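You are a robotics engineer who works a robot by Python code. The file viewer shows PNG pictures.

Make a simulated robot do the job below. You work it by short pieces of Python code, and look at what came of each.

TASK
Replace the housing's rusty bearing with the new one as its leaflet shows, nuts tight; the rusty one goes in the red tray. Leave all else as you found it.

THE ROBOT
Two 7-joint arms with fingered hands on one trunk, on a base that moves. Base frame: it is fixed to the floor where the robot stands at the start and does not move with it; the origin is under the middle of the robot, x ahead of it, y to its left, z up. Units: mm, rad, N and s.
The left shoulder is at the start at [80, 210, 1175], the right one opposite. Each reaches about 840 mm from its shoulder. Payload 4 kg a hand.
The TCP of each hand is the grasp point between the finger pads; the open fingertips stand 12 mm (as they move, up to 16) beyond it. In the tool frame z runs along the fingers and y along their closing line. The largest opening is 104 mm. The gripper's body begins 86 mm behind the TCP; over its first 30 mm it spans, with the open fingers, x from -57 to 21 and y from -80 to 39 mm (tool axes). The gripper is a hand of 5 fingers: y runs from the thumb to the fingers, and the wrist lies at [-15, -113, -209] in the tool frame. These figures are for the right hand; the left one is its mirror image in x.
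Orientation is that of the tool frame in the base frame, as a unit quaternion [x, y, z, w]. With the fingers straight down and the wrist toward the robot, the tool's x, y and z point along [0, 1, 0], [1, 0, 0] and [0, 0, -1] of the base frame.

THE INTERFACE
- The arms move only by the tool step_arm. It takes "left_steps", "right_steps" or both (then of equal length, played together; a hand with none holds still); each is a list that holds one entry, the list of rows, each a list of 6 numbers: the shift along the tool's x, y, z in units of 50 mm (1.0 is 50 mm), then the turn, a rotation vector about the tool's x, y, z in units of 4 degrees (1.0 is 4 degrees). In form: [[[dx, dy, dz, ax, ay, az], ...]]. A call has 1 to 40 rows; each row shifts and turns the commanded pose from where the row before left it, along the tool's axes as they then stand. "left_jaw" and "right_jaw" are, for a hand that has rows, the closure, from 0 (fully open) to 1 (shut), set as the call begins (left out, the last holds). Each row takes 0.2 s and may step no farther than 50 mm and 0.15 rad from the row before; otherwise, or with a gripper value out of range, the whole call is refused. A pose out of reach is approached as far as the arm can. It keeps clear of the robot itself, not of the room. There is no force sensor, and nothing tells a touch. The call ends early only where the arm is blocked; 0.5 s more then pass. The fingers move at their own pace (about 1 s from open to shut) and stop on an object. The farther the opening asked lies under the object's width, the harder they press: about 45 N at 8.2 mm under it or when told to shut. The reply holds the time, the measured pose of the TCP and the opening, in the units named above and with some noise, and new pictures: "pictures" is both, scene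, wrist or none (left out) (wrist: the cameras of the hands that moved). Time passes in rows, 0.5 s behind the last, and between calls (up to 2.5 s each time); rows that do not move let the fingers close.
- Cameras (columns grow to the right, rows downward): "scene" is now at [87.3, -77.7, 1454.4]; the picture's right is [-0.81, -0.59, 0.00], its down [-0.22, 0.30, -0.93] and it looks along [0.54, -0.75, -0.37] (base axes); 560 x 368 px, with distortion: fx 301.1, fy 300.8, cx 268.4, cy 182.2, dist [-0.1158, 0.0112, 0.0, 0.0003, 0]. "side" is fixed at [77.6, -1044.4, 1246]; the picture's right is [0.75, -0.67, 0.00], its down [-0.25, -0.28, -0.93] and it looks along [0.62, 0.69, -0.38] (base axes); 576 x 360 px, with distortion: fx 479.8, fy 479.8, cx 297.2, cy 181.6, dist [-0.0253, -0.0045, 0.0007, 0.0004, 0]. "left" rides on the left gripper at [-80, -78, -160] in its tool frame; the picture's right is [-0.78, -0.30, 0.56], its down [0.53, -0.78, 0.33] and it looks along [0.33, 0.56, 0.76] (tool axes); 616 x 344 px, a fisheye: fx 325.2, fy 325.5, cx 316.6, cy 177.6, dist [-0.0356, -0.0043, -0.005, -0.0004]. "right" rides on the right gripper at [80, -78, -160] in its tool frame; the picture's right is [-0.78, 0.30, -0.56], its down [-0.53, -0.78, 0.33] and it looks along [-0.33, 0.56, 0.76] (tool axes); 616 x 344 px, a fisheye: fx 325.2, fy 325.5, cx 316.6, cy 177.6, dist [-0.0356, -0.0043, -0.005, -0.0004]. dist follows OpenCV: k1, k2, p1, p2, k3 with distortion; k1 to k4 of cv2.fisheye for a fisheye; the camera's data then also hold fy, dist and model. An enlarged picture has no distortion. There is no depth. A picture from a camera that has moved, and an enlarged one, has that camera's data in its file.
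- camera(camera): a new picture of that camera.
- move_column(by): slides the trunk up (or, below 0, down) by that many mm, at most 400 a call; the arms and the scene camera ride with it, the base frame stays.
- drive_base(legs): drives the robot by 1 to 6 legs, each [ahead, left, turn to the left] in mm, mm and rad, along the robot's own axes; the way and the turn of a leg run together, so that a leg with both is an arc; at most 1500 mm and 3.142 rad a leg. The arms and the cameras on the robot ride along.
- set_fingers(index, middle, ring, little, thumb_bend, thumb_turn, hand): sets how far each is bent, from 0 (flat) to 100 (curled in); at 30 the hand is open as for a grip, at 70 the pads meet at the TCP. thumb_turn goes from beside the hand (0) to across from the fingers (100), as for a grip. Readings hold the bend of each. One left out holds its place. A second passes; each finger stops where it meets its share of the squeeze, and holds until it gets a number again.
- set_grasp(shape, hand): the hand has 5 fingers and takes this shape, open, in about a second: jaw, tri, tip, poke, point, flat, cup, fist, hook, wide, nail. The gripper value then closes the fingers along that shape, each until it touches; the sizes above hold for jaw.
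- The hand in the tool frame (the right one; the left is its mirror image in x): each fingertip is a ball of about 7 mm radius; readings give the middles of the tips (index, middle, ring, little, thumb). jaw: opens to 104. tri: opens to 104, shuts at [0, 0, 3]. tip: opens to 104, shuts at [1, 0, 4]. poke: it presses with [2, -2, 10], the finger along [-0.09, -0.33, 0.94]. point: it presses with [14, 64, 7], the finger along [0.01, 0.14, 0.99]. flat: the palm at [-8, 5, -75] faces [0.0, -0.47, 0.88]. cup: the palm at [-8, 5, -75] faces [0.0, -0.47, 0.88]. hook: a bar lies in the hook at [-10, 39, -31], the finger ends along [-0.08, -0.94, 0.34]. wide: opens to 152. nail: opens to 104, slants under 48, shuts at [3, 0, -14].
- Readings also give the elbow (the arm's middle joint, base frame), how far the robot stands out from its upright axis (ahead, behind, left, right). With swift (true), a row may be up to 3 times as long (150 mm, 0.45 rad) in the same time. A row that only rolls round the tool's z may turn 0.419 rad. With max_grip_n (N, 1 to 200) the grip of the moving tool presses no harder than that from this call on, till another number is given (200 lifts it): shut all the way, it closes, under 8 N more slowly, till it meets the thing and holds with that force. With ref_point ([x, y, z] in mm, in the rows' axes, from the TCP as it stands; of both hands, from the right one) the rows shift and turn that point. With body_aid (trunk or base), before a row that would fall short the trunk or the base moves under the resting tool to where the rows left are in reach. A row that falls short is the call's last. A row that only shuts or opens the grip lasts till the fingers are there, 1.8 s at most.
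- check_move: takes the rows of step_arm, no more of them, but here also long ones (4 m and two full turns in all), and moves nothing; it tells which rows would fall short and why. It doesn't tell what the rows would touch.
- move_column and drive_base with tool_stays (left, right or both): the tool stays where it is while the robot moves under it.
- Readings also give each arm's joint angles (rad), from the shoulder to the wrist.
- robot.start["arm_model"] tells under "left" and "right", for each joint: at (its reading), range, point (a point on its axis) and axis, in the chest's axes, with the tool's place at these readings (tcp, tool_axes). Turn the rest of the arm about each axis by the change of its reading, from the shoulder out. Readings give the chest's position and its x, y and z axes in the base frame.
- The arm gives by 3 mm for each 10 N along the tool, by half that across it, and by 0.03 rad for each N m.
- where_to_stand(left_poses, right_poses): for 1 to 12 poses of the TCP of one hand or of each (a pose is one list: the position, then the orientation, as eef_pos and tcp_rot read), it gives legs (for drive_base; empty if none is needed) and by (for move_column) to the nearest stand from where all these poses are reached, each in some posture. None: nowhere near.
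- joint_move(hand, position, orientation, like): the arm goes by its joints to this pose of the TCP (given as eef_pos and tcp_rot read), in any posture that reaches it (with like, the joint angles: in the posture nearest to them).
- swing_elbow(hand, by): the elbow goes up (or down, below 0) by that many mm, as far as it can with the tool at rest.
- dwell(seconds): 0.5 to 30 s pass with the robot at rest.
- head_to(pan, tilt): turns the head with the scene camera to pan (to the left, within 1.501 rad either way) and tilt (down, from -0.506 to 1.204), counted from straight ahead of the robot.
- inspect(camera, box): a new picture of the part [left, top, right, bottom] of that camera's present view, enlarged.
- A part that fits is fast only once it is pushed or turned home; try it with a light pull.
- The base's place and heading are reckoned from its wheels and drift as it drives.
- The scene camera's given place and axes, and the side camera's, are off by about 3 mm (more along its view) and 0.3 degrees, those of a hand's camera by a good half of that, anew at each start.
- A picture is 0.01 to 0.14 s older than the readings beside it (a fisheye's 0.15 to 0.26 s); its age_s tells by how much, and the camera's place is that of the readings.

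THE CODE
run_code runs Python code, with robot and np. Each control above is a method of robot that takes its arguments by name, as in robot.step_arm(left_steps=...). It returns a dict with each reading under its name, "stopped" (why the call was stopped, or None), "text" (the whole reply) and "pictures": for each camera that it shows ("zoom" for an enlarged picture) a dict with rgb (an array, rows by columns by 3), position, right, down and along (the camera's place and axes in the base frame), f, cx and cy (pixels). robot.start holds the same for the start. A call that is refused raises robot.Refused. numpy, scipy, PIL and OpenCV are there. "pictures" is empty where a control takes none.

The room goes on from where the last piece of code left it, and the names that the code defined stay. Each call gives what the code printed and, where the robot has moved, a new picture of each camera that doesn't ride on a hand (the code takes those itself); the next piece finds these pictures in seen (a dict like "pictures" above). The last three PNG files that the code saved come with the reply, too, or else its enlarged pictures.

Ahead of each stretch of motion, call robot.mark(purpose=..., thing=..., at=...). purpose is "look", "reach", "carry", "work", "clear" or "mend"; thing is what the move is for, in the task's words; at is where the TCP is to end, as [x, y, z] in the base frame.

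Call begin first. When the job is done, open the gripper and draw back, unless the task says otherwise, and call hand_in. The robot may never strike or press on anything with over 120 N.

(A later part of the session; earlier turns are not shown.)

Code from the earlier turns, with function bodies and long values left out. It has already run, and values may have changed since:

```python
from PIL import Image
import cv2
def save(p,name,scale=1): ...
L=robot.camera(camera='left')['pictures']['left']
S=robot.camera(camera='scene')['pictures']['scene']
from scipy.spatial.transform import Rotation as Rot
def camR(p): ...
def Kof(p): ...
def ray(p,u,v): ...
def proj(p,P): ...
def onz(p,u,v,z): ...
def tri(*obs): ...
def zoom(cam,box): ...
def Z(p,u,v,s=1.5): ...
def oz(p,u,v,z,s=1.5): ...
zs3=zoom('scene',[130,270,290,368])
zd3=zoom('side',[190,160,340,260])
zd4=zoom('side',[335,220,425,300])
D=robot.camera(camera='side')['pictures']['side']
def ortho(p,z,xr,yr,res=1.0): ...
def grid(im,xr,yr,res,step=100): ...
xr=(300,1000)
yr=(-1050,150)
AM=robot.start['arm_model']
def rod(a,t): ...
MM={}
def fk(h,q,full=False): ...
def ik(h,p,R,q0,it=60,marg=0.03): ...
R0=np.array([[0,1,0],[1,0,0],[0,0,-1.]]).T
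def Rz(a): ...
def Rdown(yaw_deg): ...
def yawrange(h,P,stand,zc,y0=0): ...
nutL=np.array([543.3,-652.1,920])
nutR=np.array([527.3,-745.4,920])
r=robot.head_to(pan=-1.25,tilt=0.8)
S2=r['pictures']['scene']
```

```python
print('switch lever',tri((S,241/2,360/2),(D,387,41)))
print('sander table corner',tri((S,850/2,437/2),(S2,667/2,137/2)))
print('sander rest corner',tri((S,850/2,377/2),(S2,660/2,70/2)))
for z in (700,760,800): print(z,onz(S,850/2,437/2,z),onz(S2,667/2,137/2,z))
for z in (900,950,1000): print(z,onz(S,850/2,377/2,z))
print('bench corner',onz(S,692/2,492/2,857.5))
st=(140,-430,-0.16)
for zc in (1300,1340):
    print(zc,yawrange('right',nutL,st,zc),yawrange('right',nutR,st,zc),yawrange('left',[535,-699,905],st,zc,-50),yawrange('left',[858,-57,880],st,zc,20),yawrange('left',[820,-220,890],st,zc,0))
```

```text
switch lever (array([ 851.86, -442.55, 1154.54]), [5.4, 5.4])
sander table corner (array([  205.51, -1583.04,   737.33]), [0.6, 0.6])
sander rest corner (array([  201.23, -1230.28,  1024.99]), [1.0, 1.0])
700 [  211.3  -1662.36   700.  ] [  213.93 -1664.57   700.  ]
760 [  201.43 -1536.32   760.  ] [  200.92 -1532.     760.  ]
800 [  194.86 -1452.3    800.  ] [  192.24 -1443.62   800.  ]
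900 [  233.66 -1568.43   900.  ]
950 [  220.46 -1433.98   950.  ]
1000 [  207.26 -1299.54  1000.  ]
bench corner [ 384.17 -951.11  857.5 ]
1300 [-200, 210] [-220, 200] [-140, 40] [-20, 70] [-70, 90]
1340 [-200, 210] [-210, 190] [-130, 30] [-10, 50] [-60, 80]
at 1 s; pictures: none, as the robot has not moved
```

```python
robot.mark(purpose='reach',thing="the housing's nuts",at=[385,-969,1172])
r=robot.move_column(by=130)
print(r['stopped'],r['right_eef_pos'],r['left_eef_pos'])
r=robot.drive_base(legs=[[176.7,-414.2,-0.16]])
print(r['text'])
r=robot.head_to(pan=-0.45,tilt=1.0)
S3=r['pictures']['scene']; save(S3,'a.png',2); st0=r
print(r['text'])
```

```text
None [327.9, -494.5, 1172.8] [506.8, -6.1, 1191.5]
clock: 6.8
left_eef_pos: [647.6, -520.9, 1191.6]
left_tcp_rot: [0.753, 0.658, 0.0, -0.002]
left_grip_width: 103.7
left_shape: jaw
left_bend: [30.0, 30.0, 30.0, 30.0, 30.0, 97.0]
left_fingertips: [[-6.2, 58.1, 3.0], [11.2, 59.1, 3.8], [27.6, 60.1, -0.5], [43.2, 57.3, -18.7], [-0.3, -59.1, 2.2]]
left_joint angles: [-0.67, 1.019, 0.133, 1.632, -0.492, -2.014, 0.208]
left_elbow: [421.2, -427.8, 1129.6]
right_eef_pos: [403.2, -980.7, 1172.0]
right_tcp_rot: [0.754, 0.656, 0.0, -0.003]
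right_grip_width: 103.8
right_shape: jaw
right_bend: [30.0, 30.0, 30.0, 30.0, 30.0, 97.0]
right_fingertips: [[5.5, 59.0, 2.8], [-11.2, 59.8, 3.7], [-27.3, 58.6, 0.4], [-43.0, 56.4, -19.1], [-0.2, -59.2, 2.6]]
right_joint angles: [1.511, 0.958, -0.443, 1.829, 1.122, -2.014, -0.3]
right_elbow: [170.8, -897.8, 1119.7]
trunk travel left (down, up): [-680.0, 160.0]
robot x, y, heading: [146.4, -446.2, -0.131]
stands out: [583.0, 270.0, 297.0, 558.0]
chest position: [147.7, -449.4, 1305.3]
chest axes: [[0.9909, -0.1345, -0.0023], [0.1345, 0.9909, 0.0026], [0.0019, -0.0029, 1.0]]
head pan, tilt: [-1.25, 0.799]
clock: 8.3
left_eef_pos: [646.5, -519.7, 1191.9]
left_tcp_rot: [0.752, 0.659, 0.0, -0.001]
left_grip_width: 103.7
left_shape: jaw
left_bend: [30.0, 30.0, 30.0, 30.0, 30.0, 97.0]
left_fingertips: [[-6.2, 58.1, 3.0], [11.2, 59.1, 3.8], [27.6, 60.1, -0.5], [43.2, 57.3, -18.7], [-0.3, -59.1, 2.2]]
left_joint angles: [-0.668, 1.018, 0.133, 1.634, -0.492, -2.014, 0.206]
left_elbow: [421.2, -427.8, 1129.6]
right_eef_pos: [404.2, -979.5, 1173.4]
right_tcp_rot: [0.754, 0.657, 0.0, -0.001]
right_grip_width: 103.8
right_shape: jaw
right_bend: [30.0, 30.0, 30.0, 30.0, 30.0, 97.0]
right_fingertips: [[5.5, 59.0, 2.8], [-11.2, 59.8, 3.7], [-27.3, 58.6, 0.4], [-43.0, 56.4, -19.1], [-0.2, -59.2, 2.6]]
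right_joint angles: [1.511, 0.958, -0.443, 1.831, 1.122, -2.014, -0.3]
right_elbow: [170.8, -897.8, 1119.7]
trunk travel left (down, up): [-680.0, 160.0]
robot x, y, heading: [146.4, -446.2, -0.131]
stands out: [583.0, 270.0, 298.0, 557.0]
chest position: [148.5, -447.4, 1304.6]
chest axes: [[0.9909, -0.1344, -0.002], [0.1344, 0.9909, 0.0018], [0.0017, -0.002, 1.0]]
head pan, tilt: [-0.452, 1.002]
at 8 s; pictures: scene, side, a.png
```

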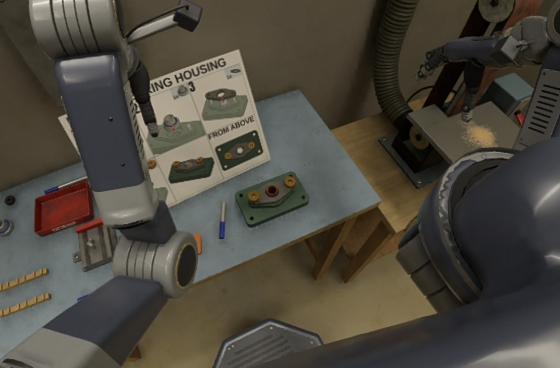

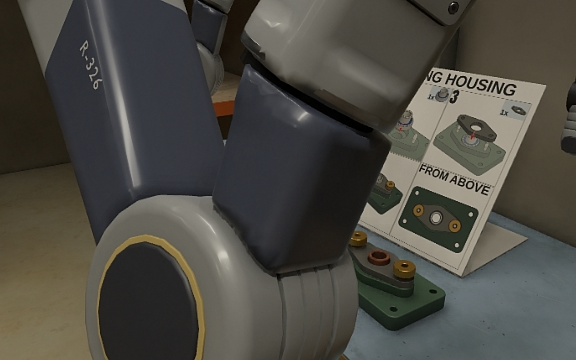

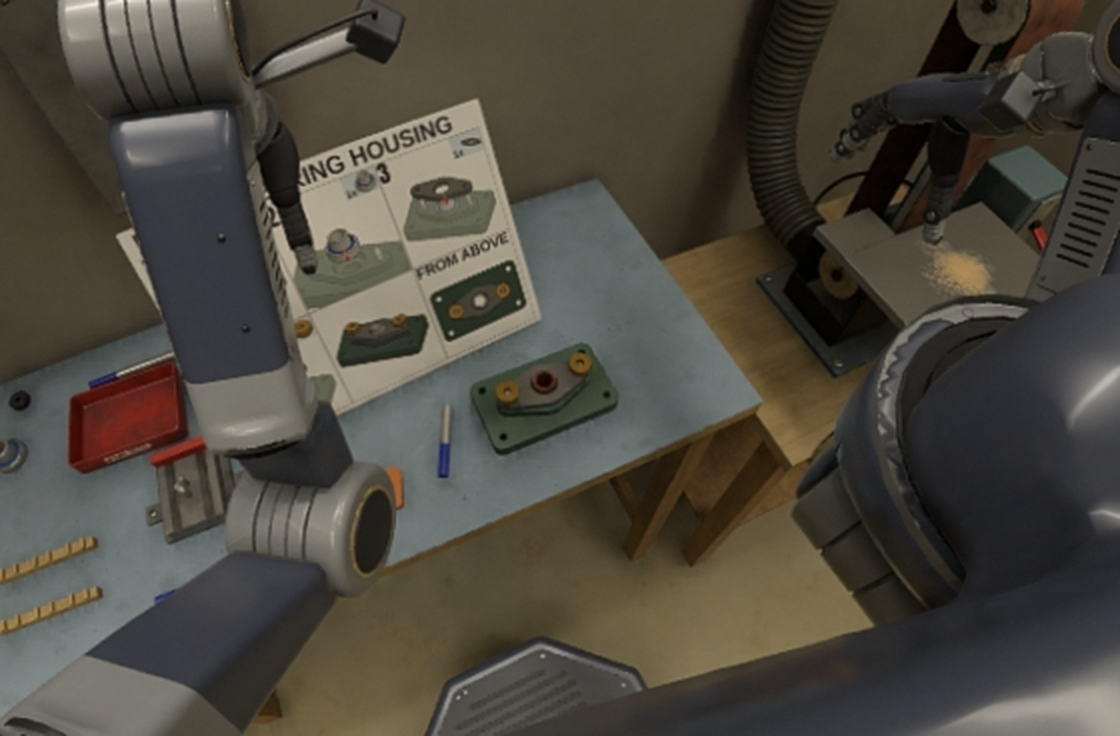

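```python
zs4=zoom('scene',[227,166,319,230]); save(zs4,'a.png',2)
print(zs4['rgb'].shape)
for n,P in dict(nutL=nutL,nutR=nutR,brg=[535.3,-698.7,910.5],hNL=[512.9,-624.3,880.6],hNR=[489.1,-761.7,880.6]).items():
    print(n,(proj(zs4,P)[0]+.5)*2-.5)
```

```text
(369, 560, 3)
nutL [331.31 374.72]
nutR [750.07 214.88]
brg [543.13 317.04]
hNL [303.55 640.38]
hNR [904.57 401.68]
at 8 s; pictures: a.png
```

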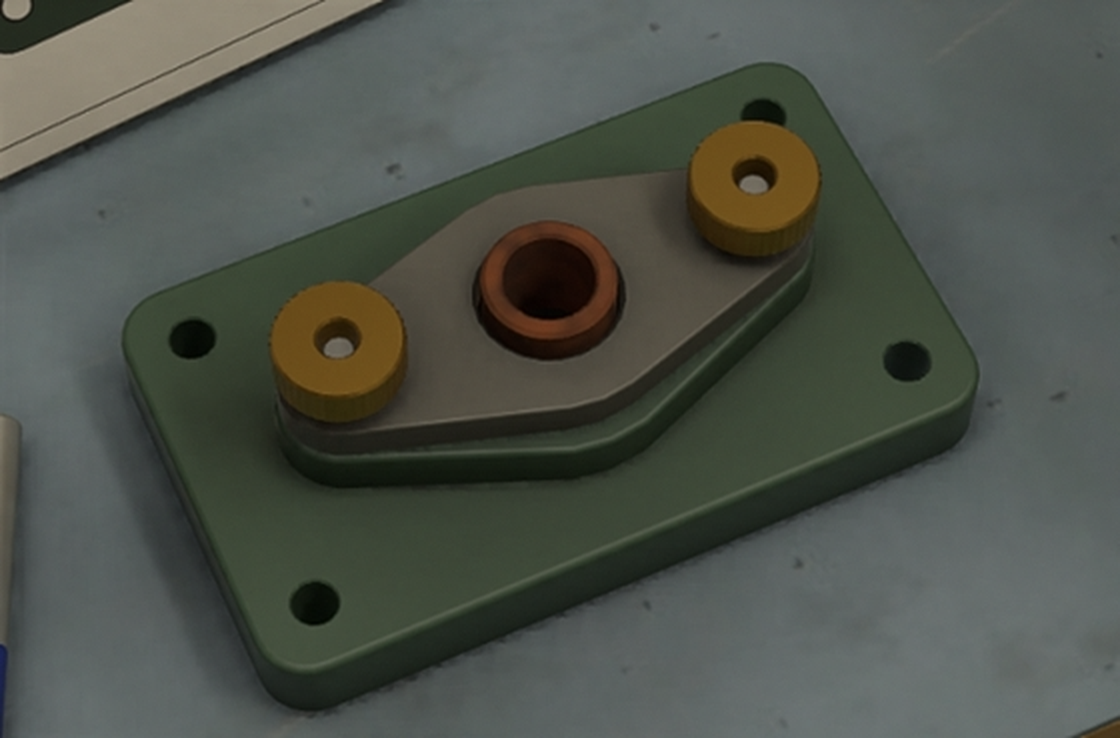

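```python
pts=dict(nutL=(337.5,336,920),nutR=(754.5,175,920),brg=(549,278,910.5),hNL=(315,603,880.6),hNR=(907,360,880.6),hFL=(192,338,880.6),hFR=(764,115,880.6))
for i in range(3):
    z_=zoom('scene',[227,166,319,230]); print(z_['position'],z_['along']*1000,z_['cx'],z_['cy'])
    print({n:oz(z_,u,v,z,2)[:2].round(1).tolist() for n,(u,v,z) in pts.items()})
# heights from the side camera: silhouettes at right end
def zat(p,u,v,xy,s):
    o,d=ray(p,(u+.5)/s-.5,(v+.5)/s-.5); t=np.dot(np.array(xy)-o[:2],d[:2])/np.dot(d[:2],d[:2]); return (o+t*d)
c=np.array([526.6,-745.3]); dd=c-np.array([77.6,-1044.4]); dd/=np.linalg.norm(dd)
for n,(u,v,rr) in dict(top=(795,403,0),knurl_top=(795,462,14.3),knurl_bot=(795,520,14.3),cap_top=(795,552,14),cap_bot=(795,607,14),boss_bot=(795,691,14.5)).items():
    print(n,zat(zd4,u,v,c-dd*rr,2))
```

```text
[ 236.  -491.4 1532.6] [ 447.9 -296.7 -843.4] 253.2 93.0
{'nutL': [550.3, -658.0], 'nutR': [534.8, -752.0], 'brg': [542.5, -705.0], 'hNL': [518.8, -630.8], 'hNR': [497.0, -768.4], 'hFL': [587.6, -642.0], 'hFR': [566.0, -780.0]}
[ 236.  -491.4 1532.6] [ 447.9 -296.7 -843.4] 253.2 93.0
{'nutL': [550.3, -658.0], 'nutR': [534.8, -752.0], 'brg': [542.5, -705.0], 'hNL': [518.8, -630.8], 'hNR': [497.0, -768.4], 'hFL': [587.6, -642.0], 'hFR': [566.0, -780.0]}
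[ 236.  -491.4 1532.6] [ 447.9 -296.7 -843.4] 253.2 93.0
{'nutL': [550.3, -658.0], 'nutR': [534.8, -752.0], 'brg': [542.5, -705.0], 'hNL': [518.8, -630.8], 'hNR': [497.0, -768.4], 'hFL': [587.6, -642.0], 'hFR': [566.0, -780.0]}
top [ 526.77 -745.56  920.01]
knurl_top [ 515.3  -754.13  919.28]
knurl_bot [ 515.72 -754.77  909.95]
cap_top [ 516.21 -754.97  904.57]
cap_bot [ 516.61 -755.59  895.57]
boss_bot [ 516.82 -756.83  882.  ]
at 8 s; pictures: 026_zoom.png, 027_zoom.png, 028_zoom.png
```

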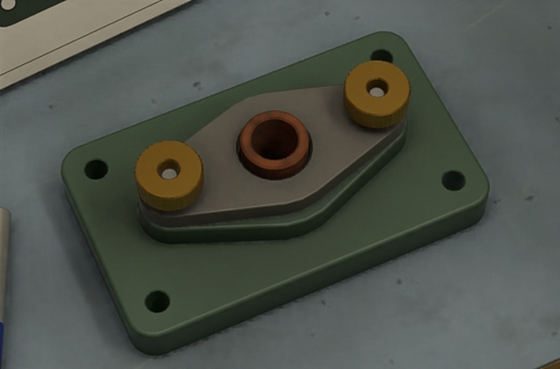

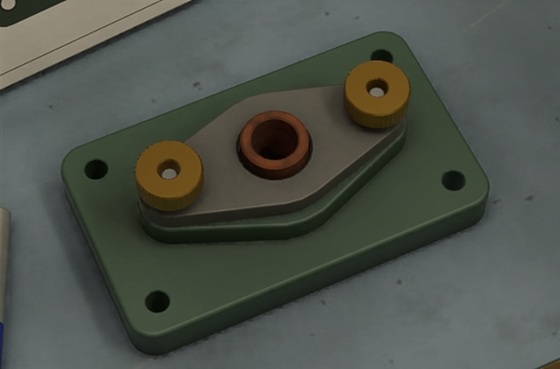

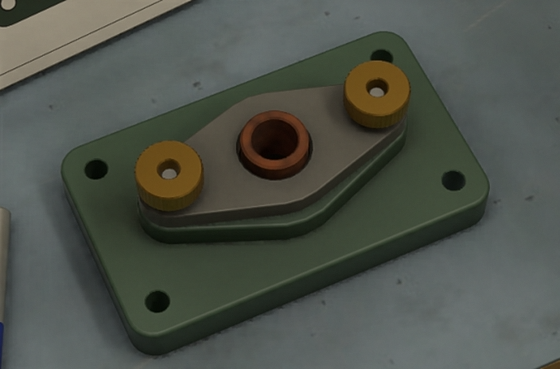

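```python
from scipy.spatial.transform import Slerp
def pose_of(r,h): return np.array(r[h+'_eef_pos'],float),Rot.from_quat(r[h+'_tcp_rot']).as_matrix()
def yaw_of(R): return np.degrees(np.arctan2(R[1,1],R[0,1]))
def tilt_of(R): return np.degrees(R[:2,2])
CMD={}
CMD['right']=(np.array([403.7,-980.0,1172.6]),Rdown(-7.8)); CMD['left']=(np.array([647.0,-520.3,1191.7]),Rdown(-7.6))
print(yaw_of(pose_of(st0,'right')[1]),yaw_of(pose_of(st0,'left')[1]))
def rows_from(p,R,poses):
    rows=[]
    for p2,R2 in poses:
        rows.append(list(R.T@(p2-p)/50)+list(np.degrees(Rot.from_matrix(R.T@R2).as_rotvec())/4)); p,R=p2,R2
    return [[float(x) for x in r_] for r_ in rows]
def smooth_path(p,R,wps,vmax=40,wmax=0.13,n=None,blend=25):
    """poses along waypoints with rounded corners and eased ends"""
    Ps=[np.array(p,float)]+[np.array(w[0],float) for w in wps]; Rs=[R]+[w[1] for w in wps]
    seg=[max(np.linalg.norm(Ps[i+1]-Ps[i])/vmax,Rot.from_matrix(Rs[i].T@Rs[i+1]).magnitude()/wmax,1e-6) for i in range(len(wps))]
    T=np.r_[0,np.cumsum(seg)]; sl=Slerp(T,Rot.from_matrix(np.array(Rs)))
    Pa=np.array(Ps)
    lin=lambda t:np.array([np.interp(t,T,Pa[:,k]) for k in range(3)])
    def pos(t):
        for i in range(1,len(Ps)-1):
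            l0=np.linalg.norm(Ps[i]-Ps[i-1]); l1=np.linalg.norm(Ps[i+1]-Ps[i])
            a=seg[i-1]*min(.45,blend/max(l0,1e-6)); b=seg[i]*min(.45,blend/max(l1,1e-6))
            if T[i]-a<t<T[i]+b:
                u=(t-T[i]+a)/(a+b); return (1-u)**2*lin(T[i]-a)+2*u*(1-u)*Ps[i]+u*u*lin(T[i]+b)
        return lin(t)
    if n is None: n=max(1,int(np.ceil(T[-1]+(1.2 if T[-1]>1.5 else 0))))
    w=np.ones(n)
    if n>=4: w[0]=w[-1]=.45
    ts=np.minimum(np.cumsum(w)/w.sum()*T[-1],T[-1])
    return [(pos(t),sl(t).as_matrix()) for t in ts]
def plan(h,wps,**k): 
    ps=smooth_path(*CMD[h],wps,**k); return rows_from(*CMD[h],ps),ps
LAST={}
def report(r,h):
    p,R=pose_of(r,h); pc,Rc=CMD[h]
    print(h,'pos',p,'yaw %.1f'%yaw_of(R),'tilt',tilt_of(R),'| err',p-pc,np.degrees(Rot.from_matrix(R@Rc.T).as_rotvec()),'w',r[h+'_grip_width'],'elb',r[h+'_elbow'],'t',r['clock'],'STOP '+str(r['stopped']) if r['stopped'] else '')
def go(right=None,left=None,rj=None,lj=None,pictures='none',extra={},pad=0,**k):
    global LAST
    a={};ends={}
    W={h:w for h,w in(('right',right),('left',left)) if w is not None}
    if len(W)==2 and 'n' not in k: k['n']=max(len(plan(h,w,**k)[0]) for h,w in W.items())
    for h,w in W.items():
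        rows,ps=plan(h,w,**k); a[h+'_steps']=[rows+[[0.]*6]*pad]; ends[h]=ps[-1]
    if rj is not None:a['right_jaw']=rj
    if lj is not None:a['left_jaw']=lj
    r=robot.step_arm(pictures=pictures,**a,**extra); CMD.update(ends); LAST=r
    for h in W: report(r,h)
    if r['stopped']: print(r['text'])
    return r
nR=np.array([534.8,-752.0,920]); nL=np.array([550.3,-658.0,920])
rows,ps=plan('right',[(nR+[0,0,70],Rdown(-80)),(nR+[0,0,-5+8],Rdown(-80))])
print(len(rows))
print(robot.check_move(right_steps=[rows+[[0,0,0,0,0,-5.]]*10])['text'])
rows,ps=plan('left',[(np.array([560,-330,1020.]),Rdown(-40))])
print(robot.check_move(left_steps=[rows])['text'])
```

```text
-7.865230603398687 -7.5418446391795815
13
every row is in reach
right fingertips at the last pose, as now bent (base frame): [[499.0, -702.0, 921.0], [513.0, -693.0, 920.0], [528.0, -685.0, 924.0], [542.0, -679.0, 943.0], [563.0, -801.0, 922.0]]
every row is in reach
left fingertips at the last pose, as now bent (base frame): [[600.0, -370.0, 1018.0], [612.0, -358.0, 1017.0], [623.0, -345.0, 1021.0], [631.0, -332.0, 1040.0], [514.0, -290.0, 1020.0]]
at 8 s; pictures: scene, side
```

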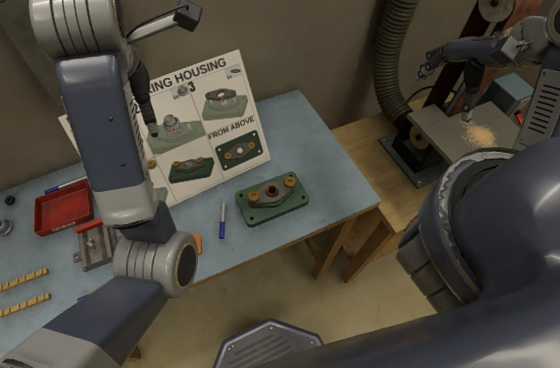

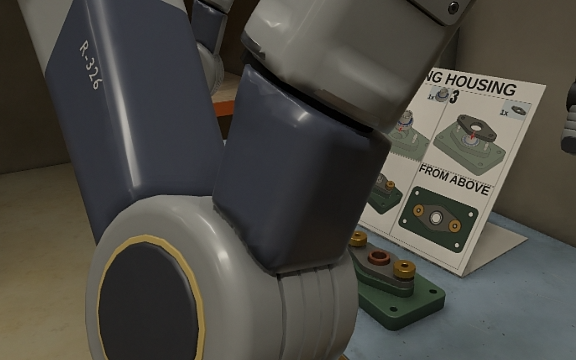

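```python
import time
robot.mark(purpose='reach',thing='the right nut',at=[535,-752,960])
r=robot.set_grasp(shape='tri',hand='right'); print(r['right_fingertips'],r['right_bend'])
r=go(right=[(nR+[0,0,90],Rdown(-85)),(nR+[0,0,40],Rdown(-90))],left=[(np.array([560,-330,1020.]),Rdown(-40))],rj=0.58,pictures='wrist')
print(r['right_fingertips'],r['right_bend'],r['right_joint angles'],r['chest position'])
H1=r['pictures']['right']; save(H1,'a.png',1.8); save(r['pictures']['left'],'b.png',1.5)
```

```text
[[8.2, 58.1, 2.6], [-9.0, 58.9, 4.2], [-24.9, -7.2, -52.7], [-36.4, -9.0, -56.1], [-0.2, -59.2, 2.6]] [31.0, 30.0, 94.0, 92.0, 30.0, 97.0]
right pos [ 534.2 -751.4  959.6] yaw -90.2 tilt [-0.11  0.11] | err [-0.6  0.6 -0.4] [ 0.11  0.11 -0.23] w 43.7 elb [374.9, -894.0, 1225.5] t 13.1 
left pos [ 558.3 -328.8 1023.4] yaw -39.8 tilt [0.01 0.26] | err [-1.7  1.2  3.4] [ 0.26 -0.01  0.16] w 103.7 elb [283.0, -274.0, 1005.8] t 13.1 
[[7.7, 27.6, 3.8], [-8.1, 28.6, 3.2], [-24.9, -6.6, -54.7], [-35.7, -7.9, -61.1], [0.5, -30.3, 3.3]] [54.0, 54.0, 95.0, 96.0, 53.0, 100.0] [0.716, 1.288, -1.854, 1.773, 0.88, -1.908, 2.546] [148.7, -445.9, 1304.4]
at 13 s; pictures: scene, side, a.png, b.png
```

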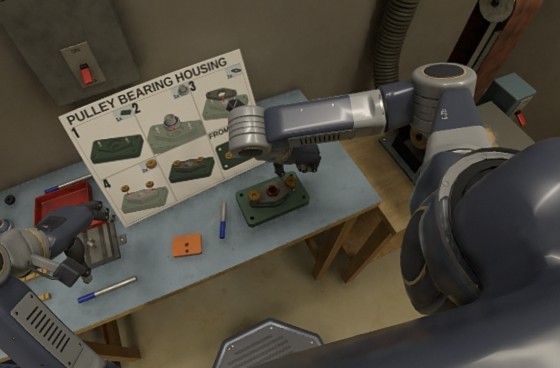

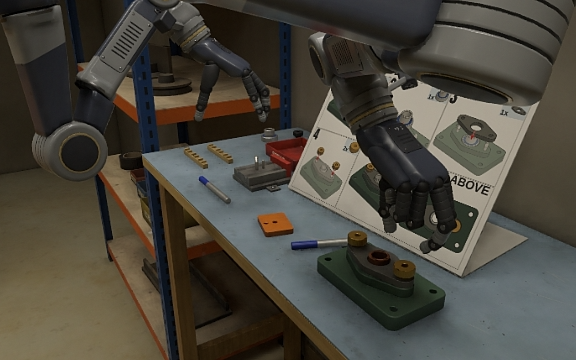

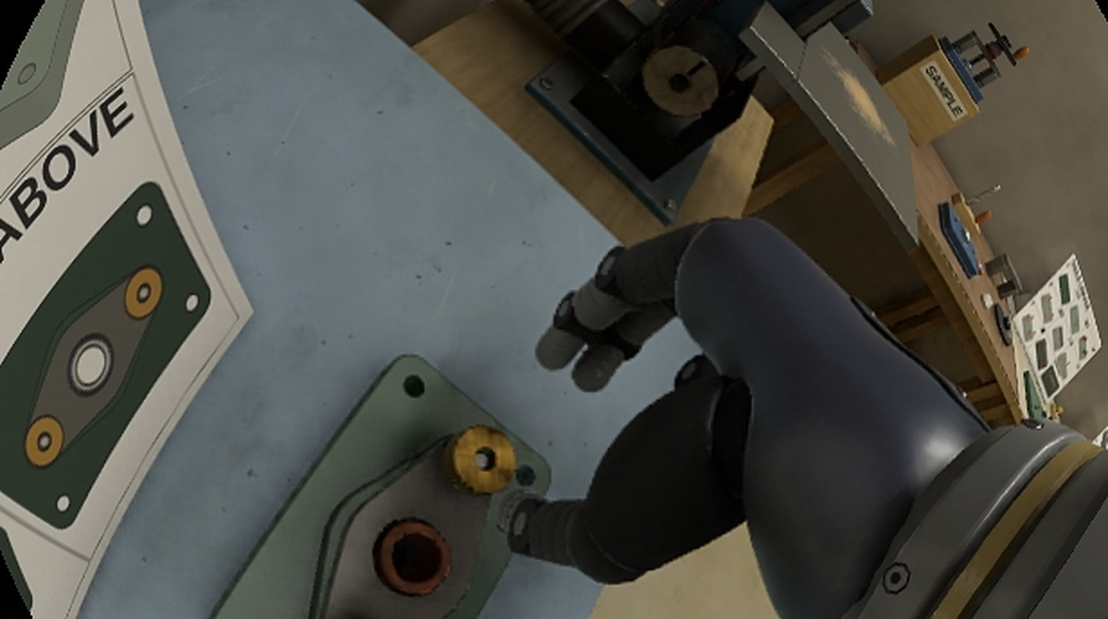

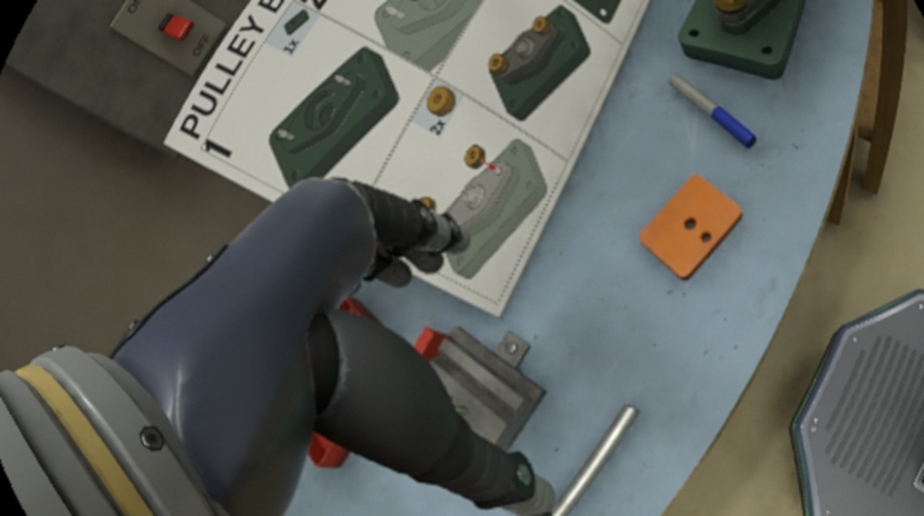

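```python
def tips(r,h):
    p,R=pose_of(r,h); return p+np.array(r[h+'_fingertips'])@R.T
def draw(p,name,P=[],s=2,circ=[],balls=[]):
    im=np.array(Image.fromarray(p['rgb']).resize((int(p['rgb'].shape[1]*s),int(p['rgb'].shape[0]*s)),Image.LANCZOS))
    f=lambda uv:(uv+.5)*s-.5
    for q in P:
        u,v=f(proj(p,q)[0]); cv2.drawMarker(im,(int(round(u)),int(round(v))),(0,255,255),0,10,1)
    for c in circ:
        cc,rr=np.array(c[0],float),c[1]; Rc=c[2] if len(c)>2 else np.eye(3)
        a=np.linspace(0,2*np.pi,49); uv=f(proj(p,cc+rr*np.stack([np.cos(a),np.sin(a),0*a],1)@Rc.T))
        for u,v in uv: cv2.circle(im,(int(round(u*8)),int(round(v*8))),8,(0,255,0),-1,cv2.LINE_AA,3)
    for b in balls:
        d=b-p['position']; d/=np.linalg.norm(d); e1=np.cross(d,[0,0,1.]); e1/=np.linalg.norm(e1); e2=np.cross(d,e1)
        a=np.linspace(0,2*np.pi,25); uv=f(proj(p,b+7*(np.outer(np.cos(a),e1)+np.outer(np.sin(a),e2))))
        for u,v in uv: cv2.circle(im,(int(round(u*8)),int(round(v*8))),8,(255,0,255),-1,cv2.LINE_AA,3)
    Image.fromarray(im).save(name); return im
zh=zoom('right',[190,165,380,340]); zd=zoom('side',[340,195,480,300]); zs=zoom('scene',[235,150,335,215])
T=tips(LAST,'right')[[0,1,4]]
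draw(zh,'a.png',[nR],circ=[(nR,14.25),([542.5,-705,910.5],14.4)],balls=T)
OFF=np.array([527.0,-745.4,920])-nR
draw(zd,'b.png',[nR+OFF],balls=T+OFF)
draw(zs,'c.png',[nR],balls=T);
```

```text
at 13 s; pictures: a.png, b.png, c.png
```

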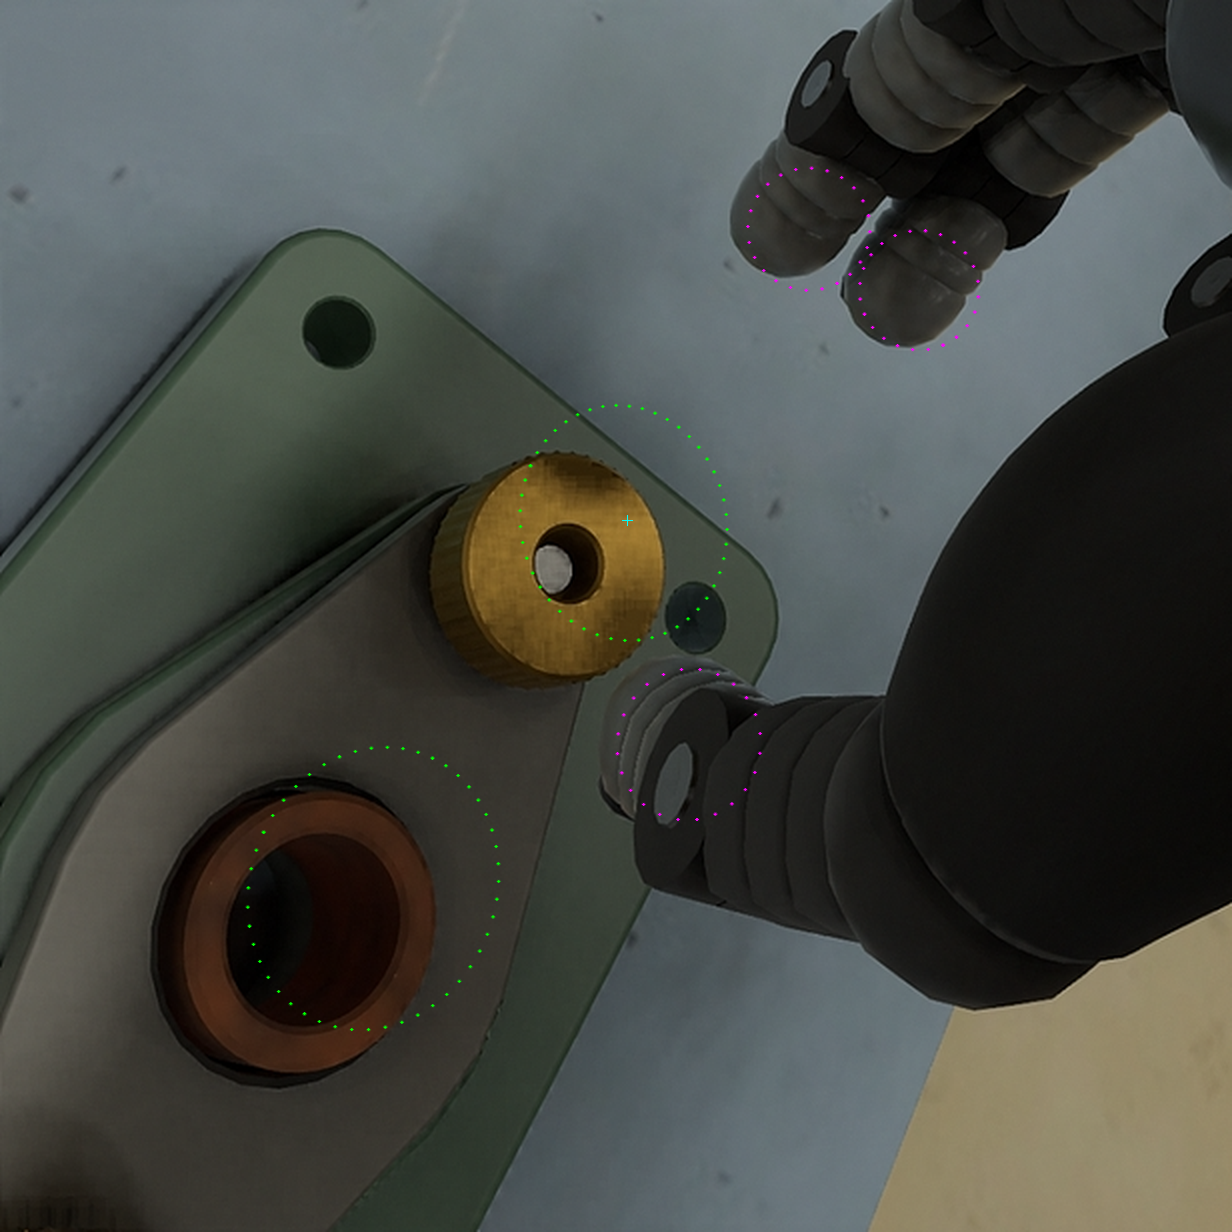

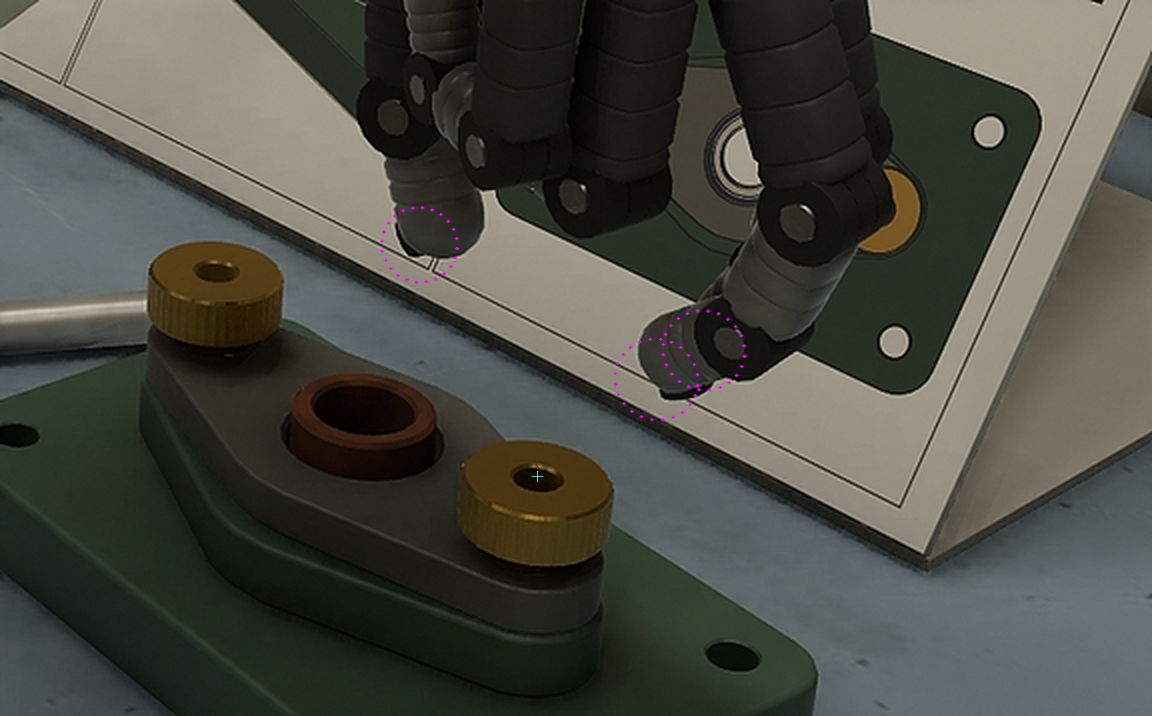

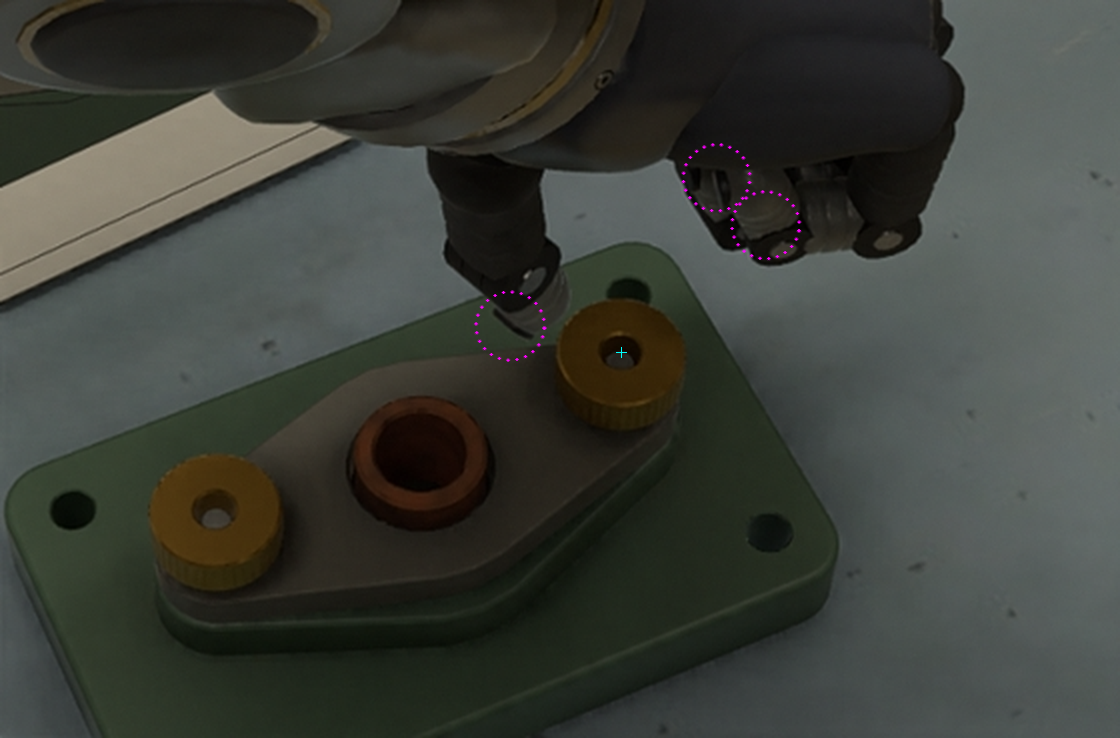

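```python
zh2=zoom('right',[100,190,330,344]); save(zh2,'a.png',2)
obs=dict(nutR=(568,563,920),hFR=(339,332,880.6),hNR=(695,618,880.6),brg=(314,930,910.5))
for dz in (0,-3,-6,-9):
    P={n:oz(zh,u,v,z+dz,2) for n,(u,v,z) in obs.items()}
    print(dz,{n:p[:2].round(1).tolist() for n,p in P.items()},'holes',np.linalg.norm(P['hFR']-P['hNR']).round(2),'nut-brg',np.linalg.norm((P['nutR']-P['brg'])[:2]).round(2))
p,R=pose_of(LAST,'right'); print('cam in tool',R.T@(zh['position']-p),(R.T@camR(zh)).T)
# fingertip residual in camera
for t,(u,v) in zip(T,[(792,217),(907,286),(672,733)]):
    o,d=ray(zh,(u+.5)/2-.5,(v+.5)/2-.5); e=o+d*np.dot(t-o,d)-t; print('seen-true',e)
# side camera: thumb & middle tip, in the start frame
for t,(u,v) in zip(T[1:],[(680,352),(443,218)]):
    o,d=ray(zd,(u+.5)/2-.5,(v+.5)/2-.5); tt=t+OFF; e=o+d*np.dot(tt-o,d)-tt; print('side seen-true',e)
o,d=ray(zs,535/2,303/2); t=T[2]; print('scene',o+d*np.dot(t-o,d)-t)
```

```text
0 {'nutR': [539.8, -743.8], 'hFR': [569.1, -770.6], 'hNR': [502.9, -759.4], 'brg': [547.1, -698.3]} holes 67.15 nut-brg 46.03
-3 {'nutR': [538.6, -744.8], 'hFR': [568.5, -771.8], 'hNR': [501.4, -760.5], 'brg': [546.1, -698.7]} holes 67.99 nut-brg 46.75
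-6 {'nutR': [537.5, -745.8], 'hFR': [567.9, -773.0], 'hNR': [500.0, -761.6], 'brg': [545.1, -699.0]} holes 68.84 nut-brg 47.46
-9 {'nutR': [536.3, -746.9], 'hFR': [567.3, -774.2], 'hNR': [498.6, -762.6], 'brg': [544.1, -699.4]} holes 69.68 nut-brg 48.18
cam in tool [  81.37  -77.95 -160.01] [[-0.78  0.3  -0.56]
 [-0.54 -0.77  0.33]
 [-0.33  0.56  0.76]]
seen-true [ 2.16 -0.49 -0.63]
seen-true [ 1.24  0.02 -0.69]
seen-true [ 1.72 -0.33 -0.74]
side seen-true [ 3.97 -1.69  4.58]
side seen-true [ 4.33 -1.83  4.78]
scene [ 0.11 -6.38  2.71]
at 13 s; pictures: a.png
```

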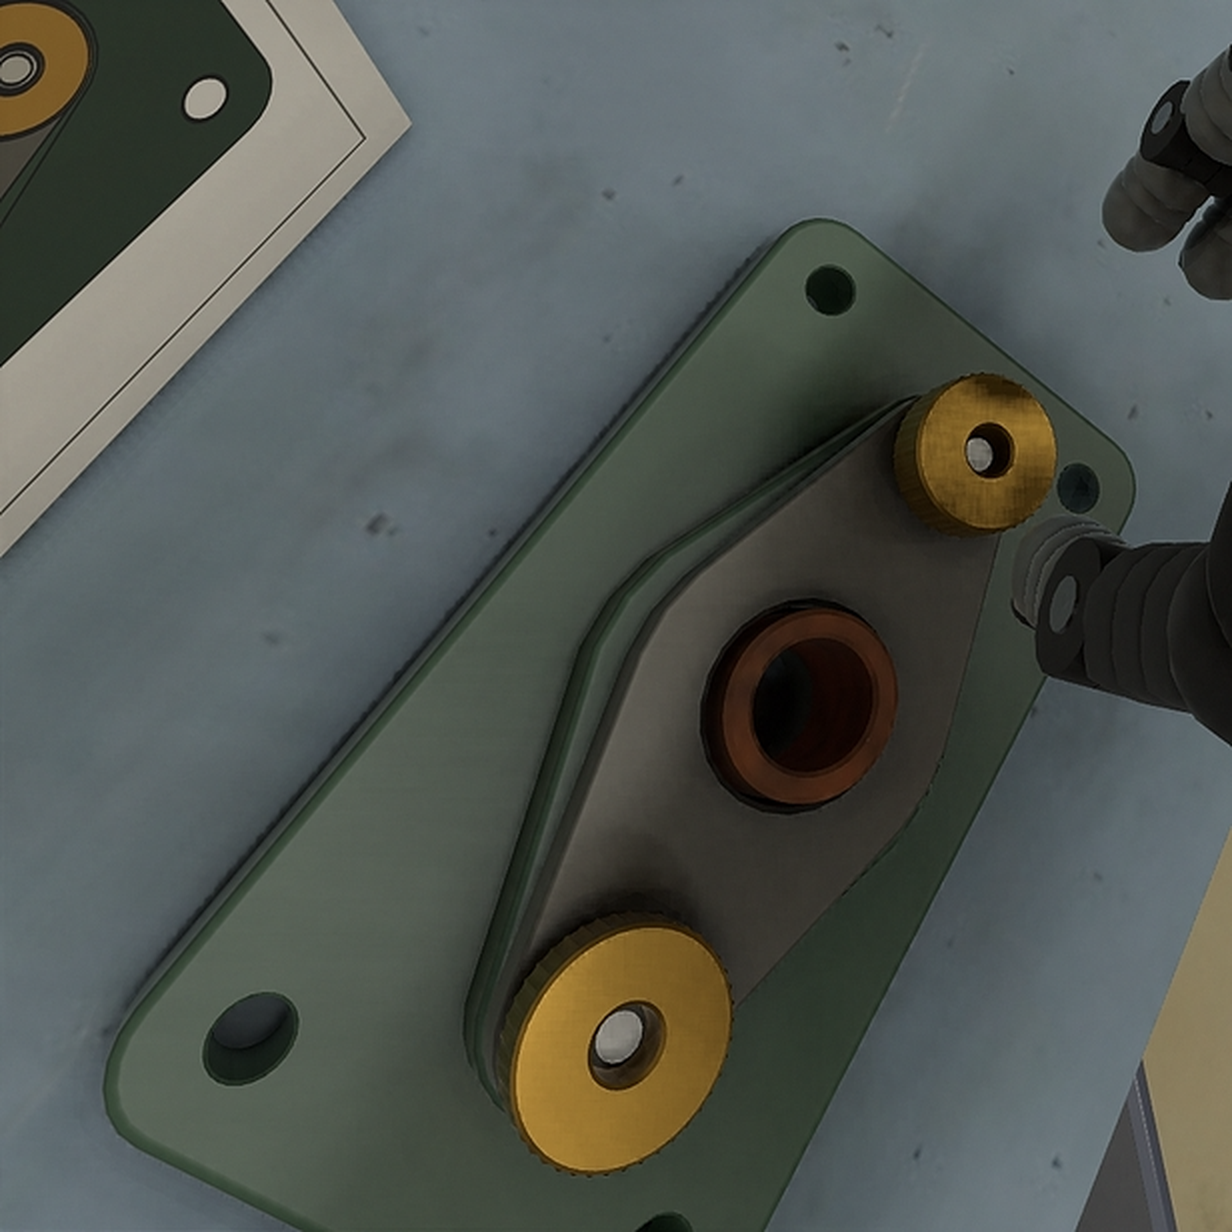

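```python
def shifted(p,d): q=dict(p); q['position']=np.array(p['position'])+d; return q
dH=-np.array([1.7,-0.3,-0.7]); dD=-OFF-np.array([4.15,-1.75,4.7]); dS=-np.array([0.11,-6.38,2.71])
print('nutR',tri(Z(shifted(zh,dH),568,563,2),Z(shifted(zd,dD),537,477,2),Z(shifted(zs,dS),621,351,2)))
print('nutR h+d',tri(Z(shifted(zh,dH),568,563,2),Z(shifted(zd,dD),537,477,2)))
print('nutL',tri(Z(shifted(zh2,dH),627,1044,2),Z(shifted(zd,dD),216,270,2),Z(shifted(zs,dS),214,508,2)))
print('brg',tri(Z(shifted(zh2,dH),812,705,2),Z(shifted(zd,dD),365,409,2),Z(shifted(zs,dS),419,453,2)))
print('hFR',tri(Z(shifted(zh,dH),339,332,2),Z(shifted(zd,dD),733,655,2)))
print('hFL',tri(Z(shifted(zh2,dH),251,1038,2),Z(shifted(zs,dS),72,510,2)))
print('hNR',tri(Z(shifted(zh,dH),695,618,2),Z(shifted(zs,dS),770,532,2)))
```

```text
nutR (array([ 535.64, -746.95,  912.56]), [1.0, 0.9, 1.4])
nutR h+d (array([ 534.89, -746.89,  911.83]), [0.4, 0.4])
nutL (array([ 551.38, -652.46,  912.72]), [0.9, 0.9, 1.1])
brg (array([ 543.63, -699.47,  902.86]), [1.0, 0.8, 1.0])
hFR (array([ 565.69, -774.31,  871.91]), [0.3, 0.3])
hFL (array([ 588.86, -636.26,  875.23]), [0.4, 0.4])
hNR (array([ 497.83, -762.45,  874.81]), [1.0, 1.0])
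at 13 s; pictures: none, as the robot has not moved
```

```python
nR=np.array([535.3,-746.9,912.3]); nL=np.array([551.2,-652.5,912.5])
robot.mark(purpose='reach',thing='the right nut',at=[535,-747,912])
r=go(right=[(nR+[0,0,20],Rdown(-90)),(nR+[0,0,0.2],Rdown(-90))],rj=0.63,vmax=12,blend=8)
print(r['right_fingertips'],r['right_joint angles'])
def look3(h='right',P=[],circ=[],hb=None,db=[340,215,480,320],sb=[235,160,335,225],s=1.5):
    T=tips(LAST,h)[[0,1,4]]
    zh=zoom(h,hb or ([240,150,380,290] if h=='right' else [253,150,393,290])); zd=zoom('side',db); zs=zoom('scene',sb)
    draw(shifted(zh,pose_of(LAST,h)[1]@dHt[h]),'a.png',P,circ=circ,balls=T,s=s)
    draw(shifted(zd,dD),'b.png',P,circ=circ,balls=T,s=s*1.2)
    draw(shifted(zs,dS),'c.png',P,circ=circ,balls=T,s=s*1.2)
    return zh,zd,zs
dHt={'right':Rdown(-90).T@dH,'left':np.zeros(3)}
zh,zd,zs=look3(P=[nR],circ=[(nR,14.25)])
```

```text
right pos [ 533.6 -744.8  914.8] yaw -90.2 tilt [-0.11  0.11] | err [-1.7  2.1  2.3] [ 0.11  0.11 -0.23] w 36.3 elb [377.9, -885.2, 1204.2] t 14.7 
[[8.8, 26.2, 4.0], [-9.3, 26.6, 3.6], [-24.9, -6.6, -54.7], [-36.0, -8.1, -62.0], [-0.3, -27.0, 3.3]] [0.684, 1.203, -1.937, 1.684, 0.803, -1.826, 2.578]
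at 15 s; pictures: scene, side, a.png, b.png, c.png
```

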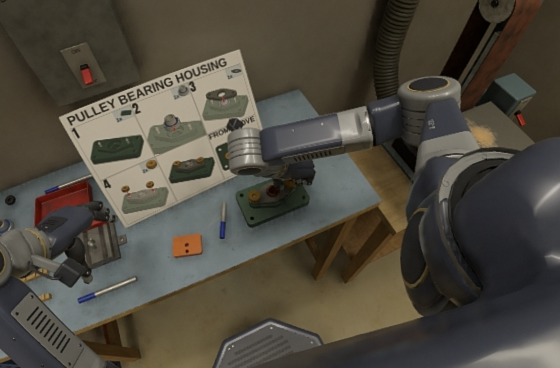

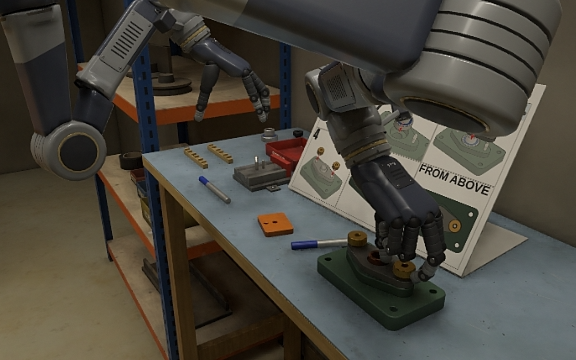

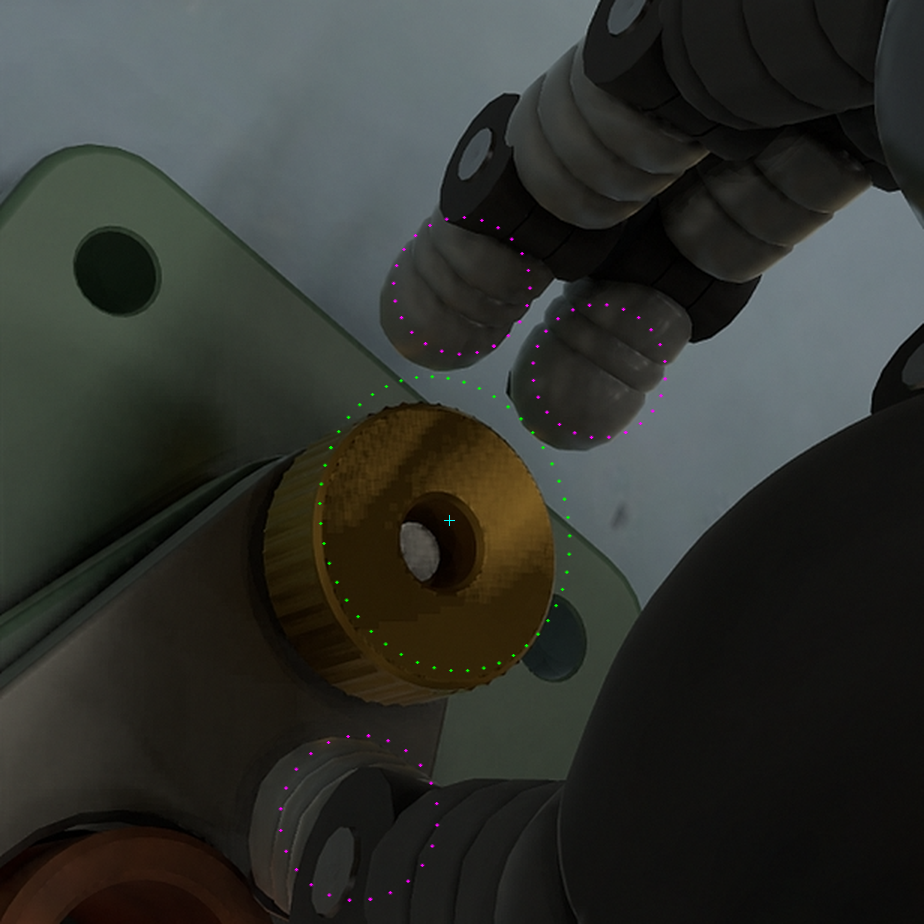

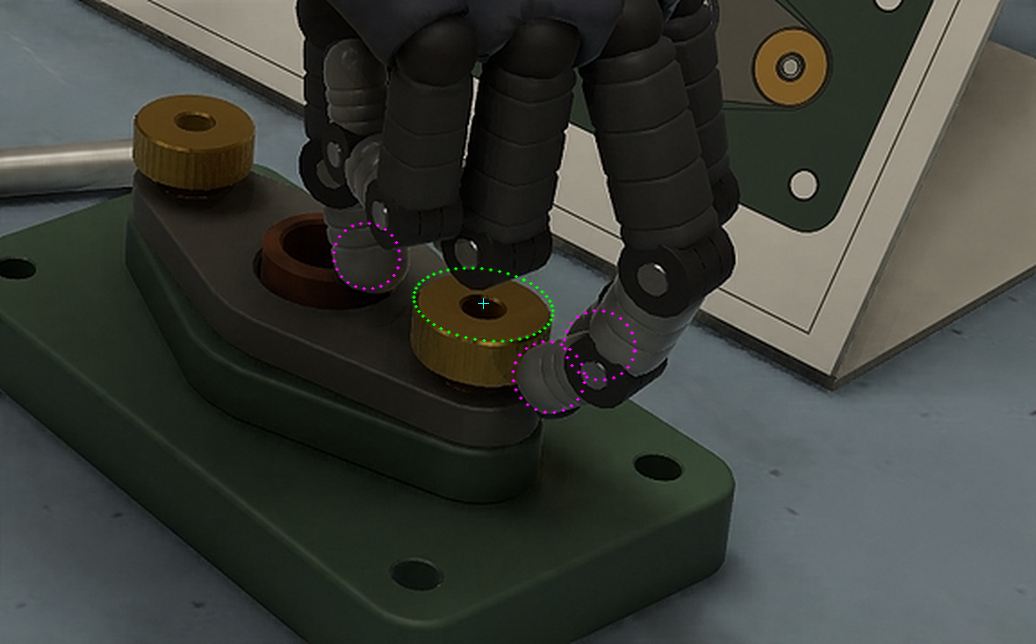

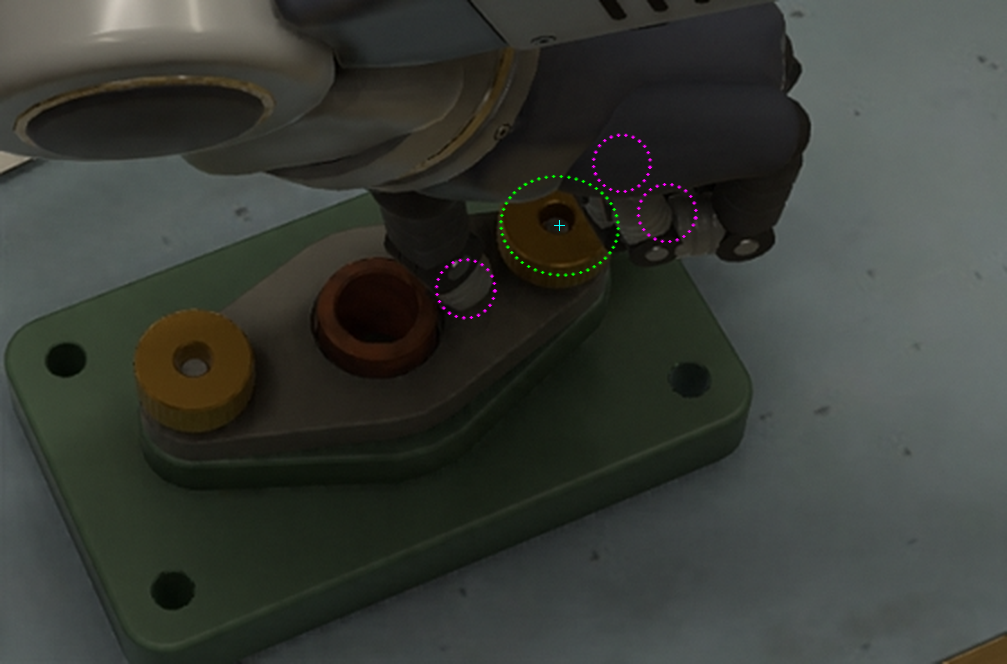

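```python
print(robot.camera(camera='right')['text'])
for nm,pic,r in (('start',robot.start['pictures']['right'],robot.start),('now',zh,LAST)):
    p,R=pose_of(r,'right'); print(nm,R.T@(pic['position']-p)); print(np.round(R.T@camR(pic),4).T.tolist())
print(np.round(Rdown(-90).T@camR(H1),4).T.tolist(), H1['position'], zh['position'], zh['position']-Rdown(-90)@np.array([80,-78,-160]), H1['position']-Rdown(-90)@np.array([80,-78,-160]))
def fkw(r,h):
    p,R=fk(h,np.array(r[h+'_joint angles'])); A=np.array(r['chest axes']).T; return np.array(r['chest position'])+A@p,A@R
print(fkw(LAST,'right')[0],LAST['chest position'],LAST['chest axes'],LAST['robot x, y, heading'])
print(zs['position'],S3['position'],zs4['position'])
```

```text
taken
start [  78.83  -78.03 -161.18]
[[-0.7756, 0.2958, -0.5577], [-0.535, -0.7769, 0.332], [-0.335, 0.5558, 0.7608]]
now [  81.47  -78.44 -158.61]
[[-0.7738, 0.3002, -0.5578], [-0.5391, -0.7744, 0.331], [-0.3326, 0.5569, 0.7611]]
[[-0.7752, 0.294, -0.5591], [-0.5344, -0.7771, 0.3323], [-0.3368, 0.5564, 0.7596]] [ 616.2 -674.1 1119.6] [ 615.7 -667.  1073.4] [ 535.7 -745.   913.4] [ 536.2 -752.1  959.6]
[ 533.32 -743.71  916.19] [149.0, -447.2, 1305.8] [[0.9909, -0.1344, -0.0022], [0.1344, 0.9909, 0.0004], [0.0021, -0.0007, 1.0]] [146.4, -446.2, -0.131]
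[ 236.6 -489.3 1532.9] [ 236.  -491.4 1532.6] [ 236.  -491.4 1532.6]
at 15 s; pictures: none, as the robot has not moved
```

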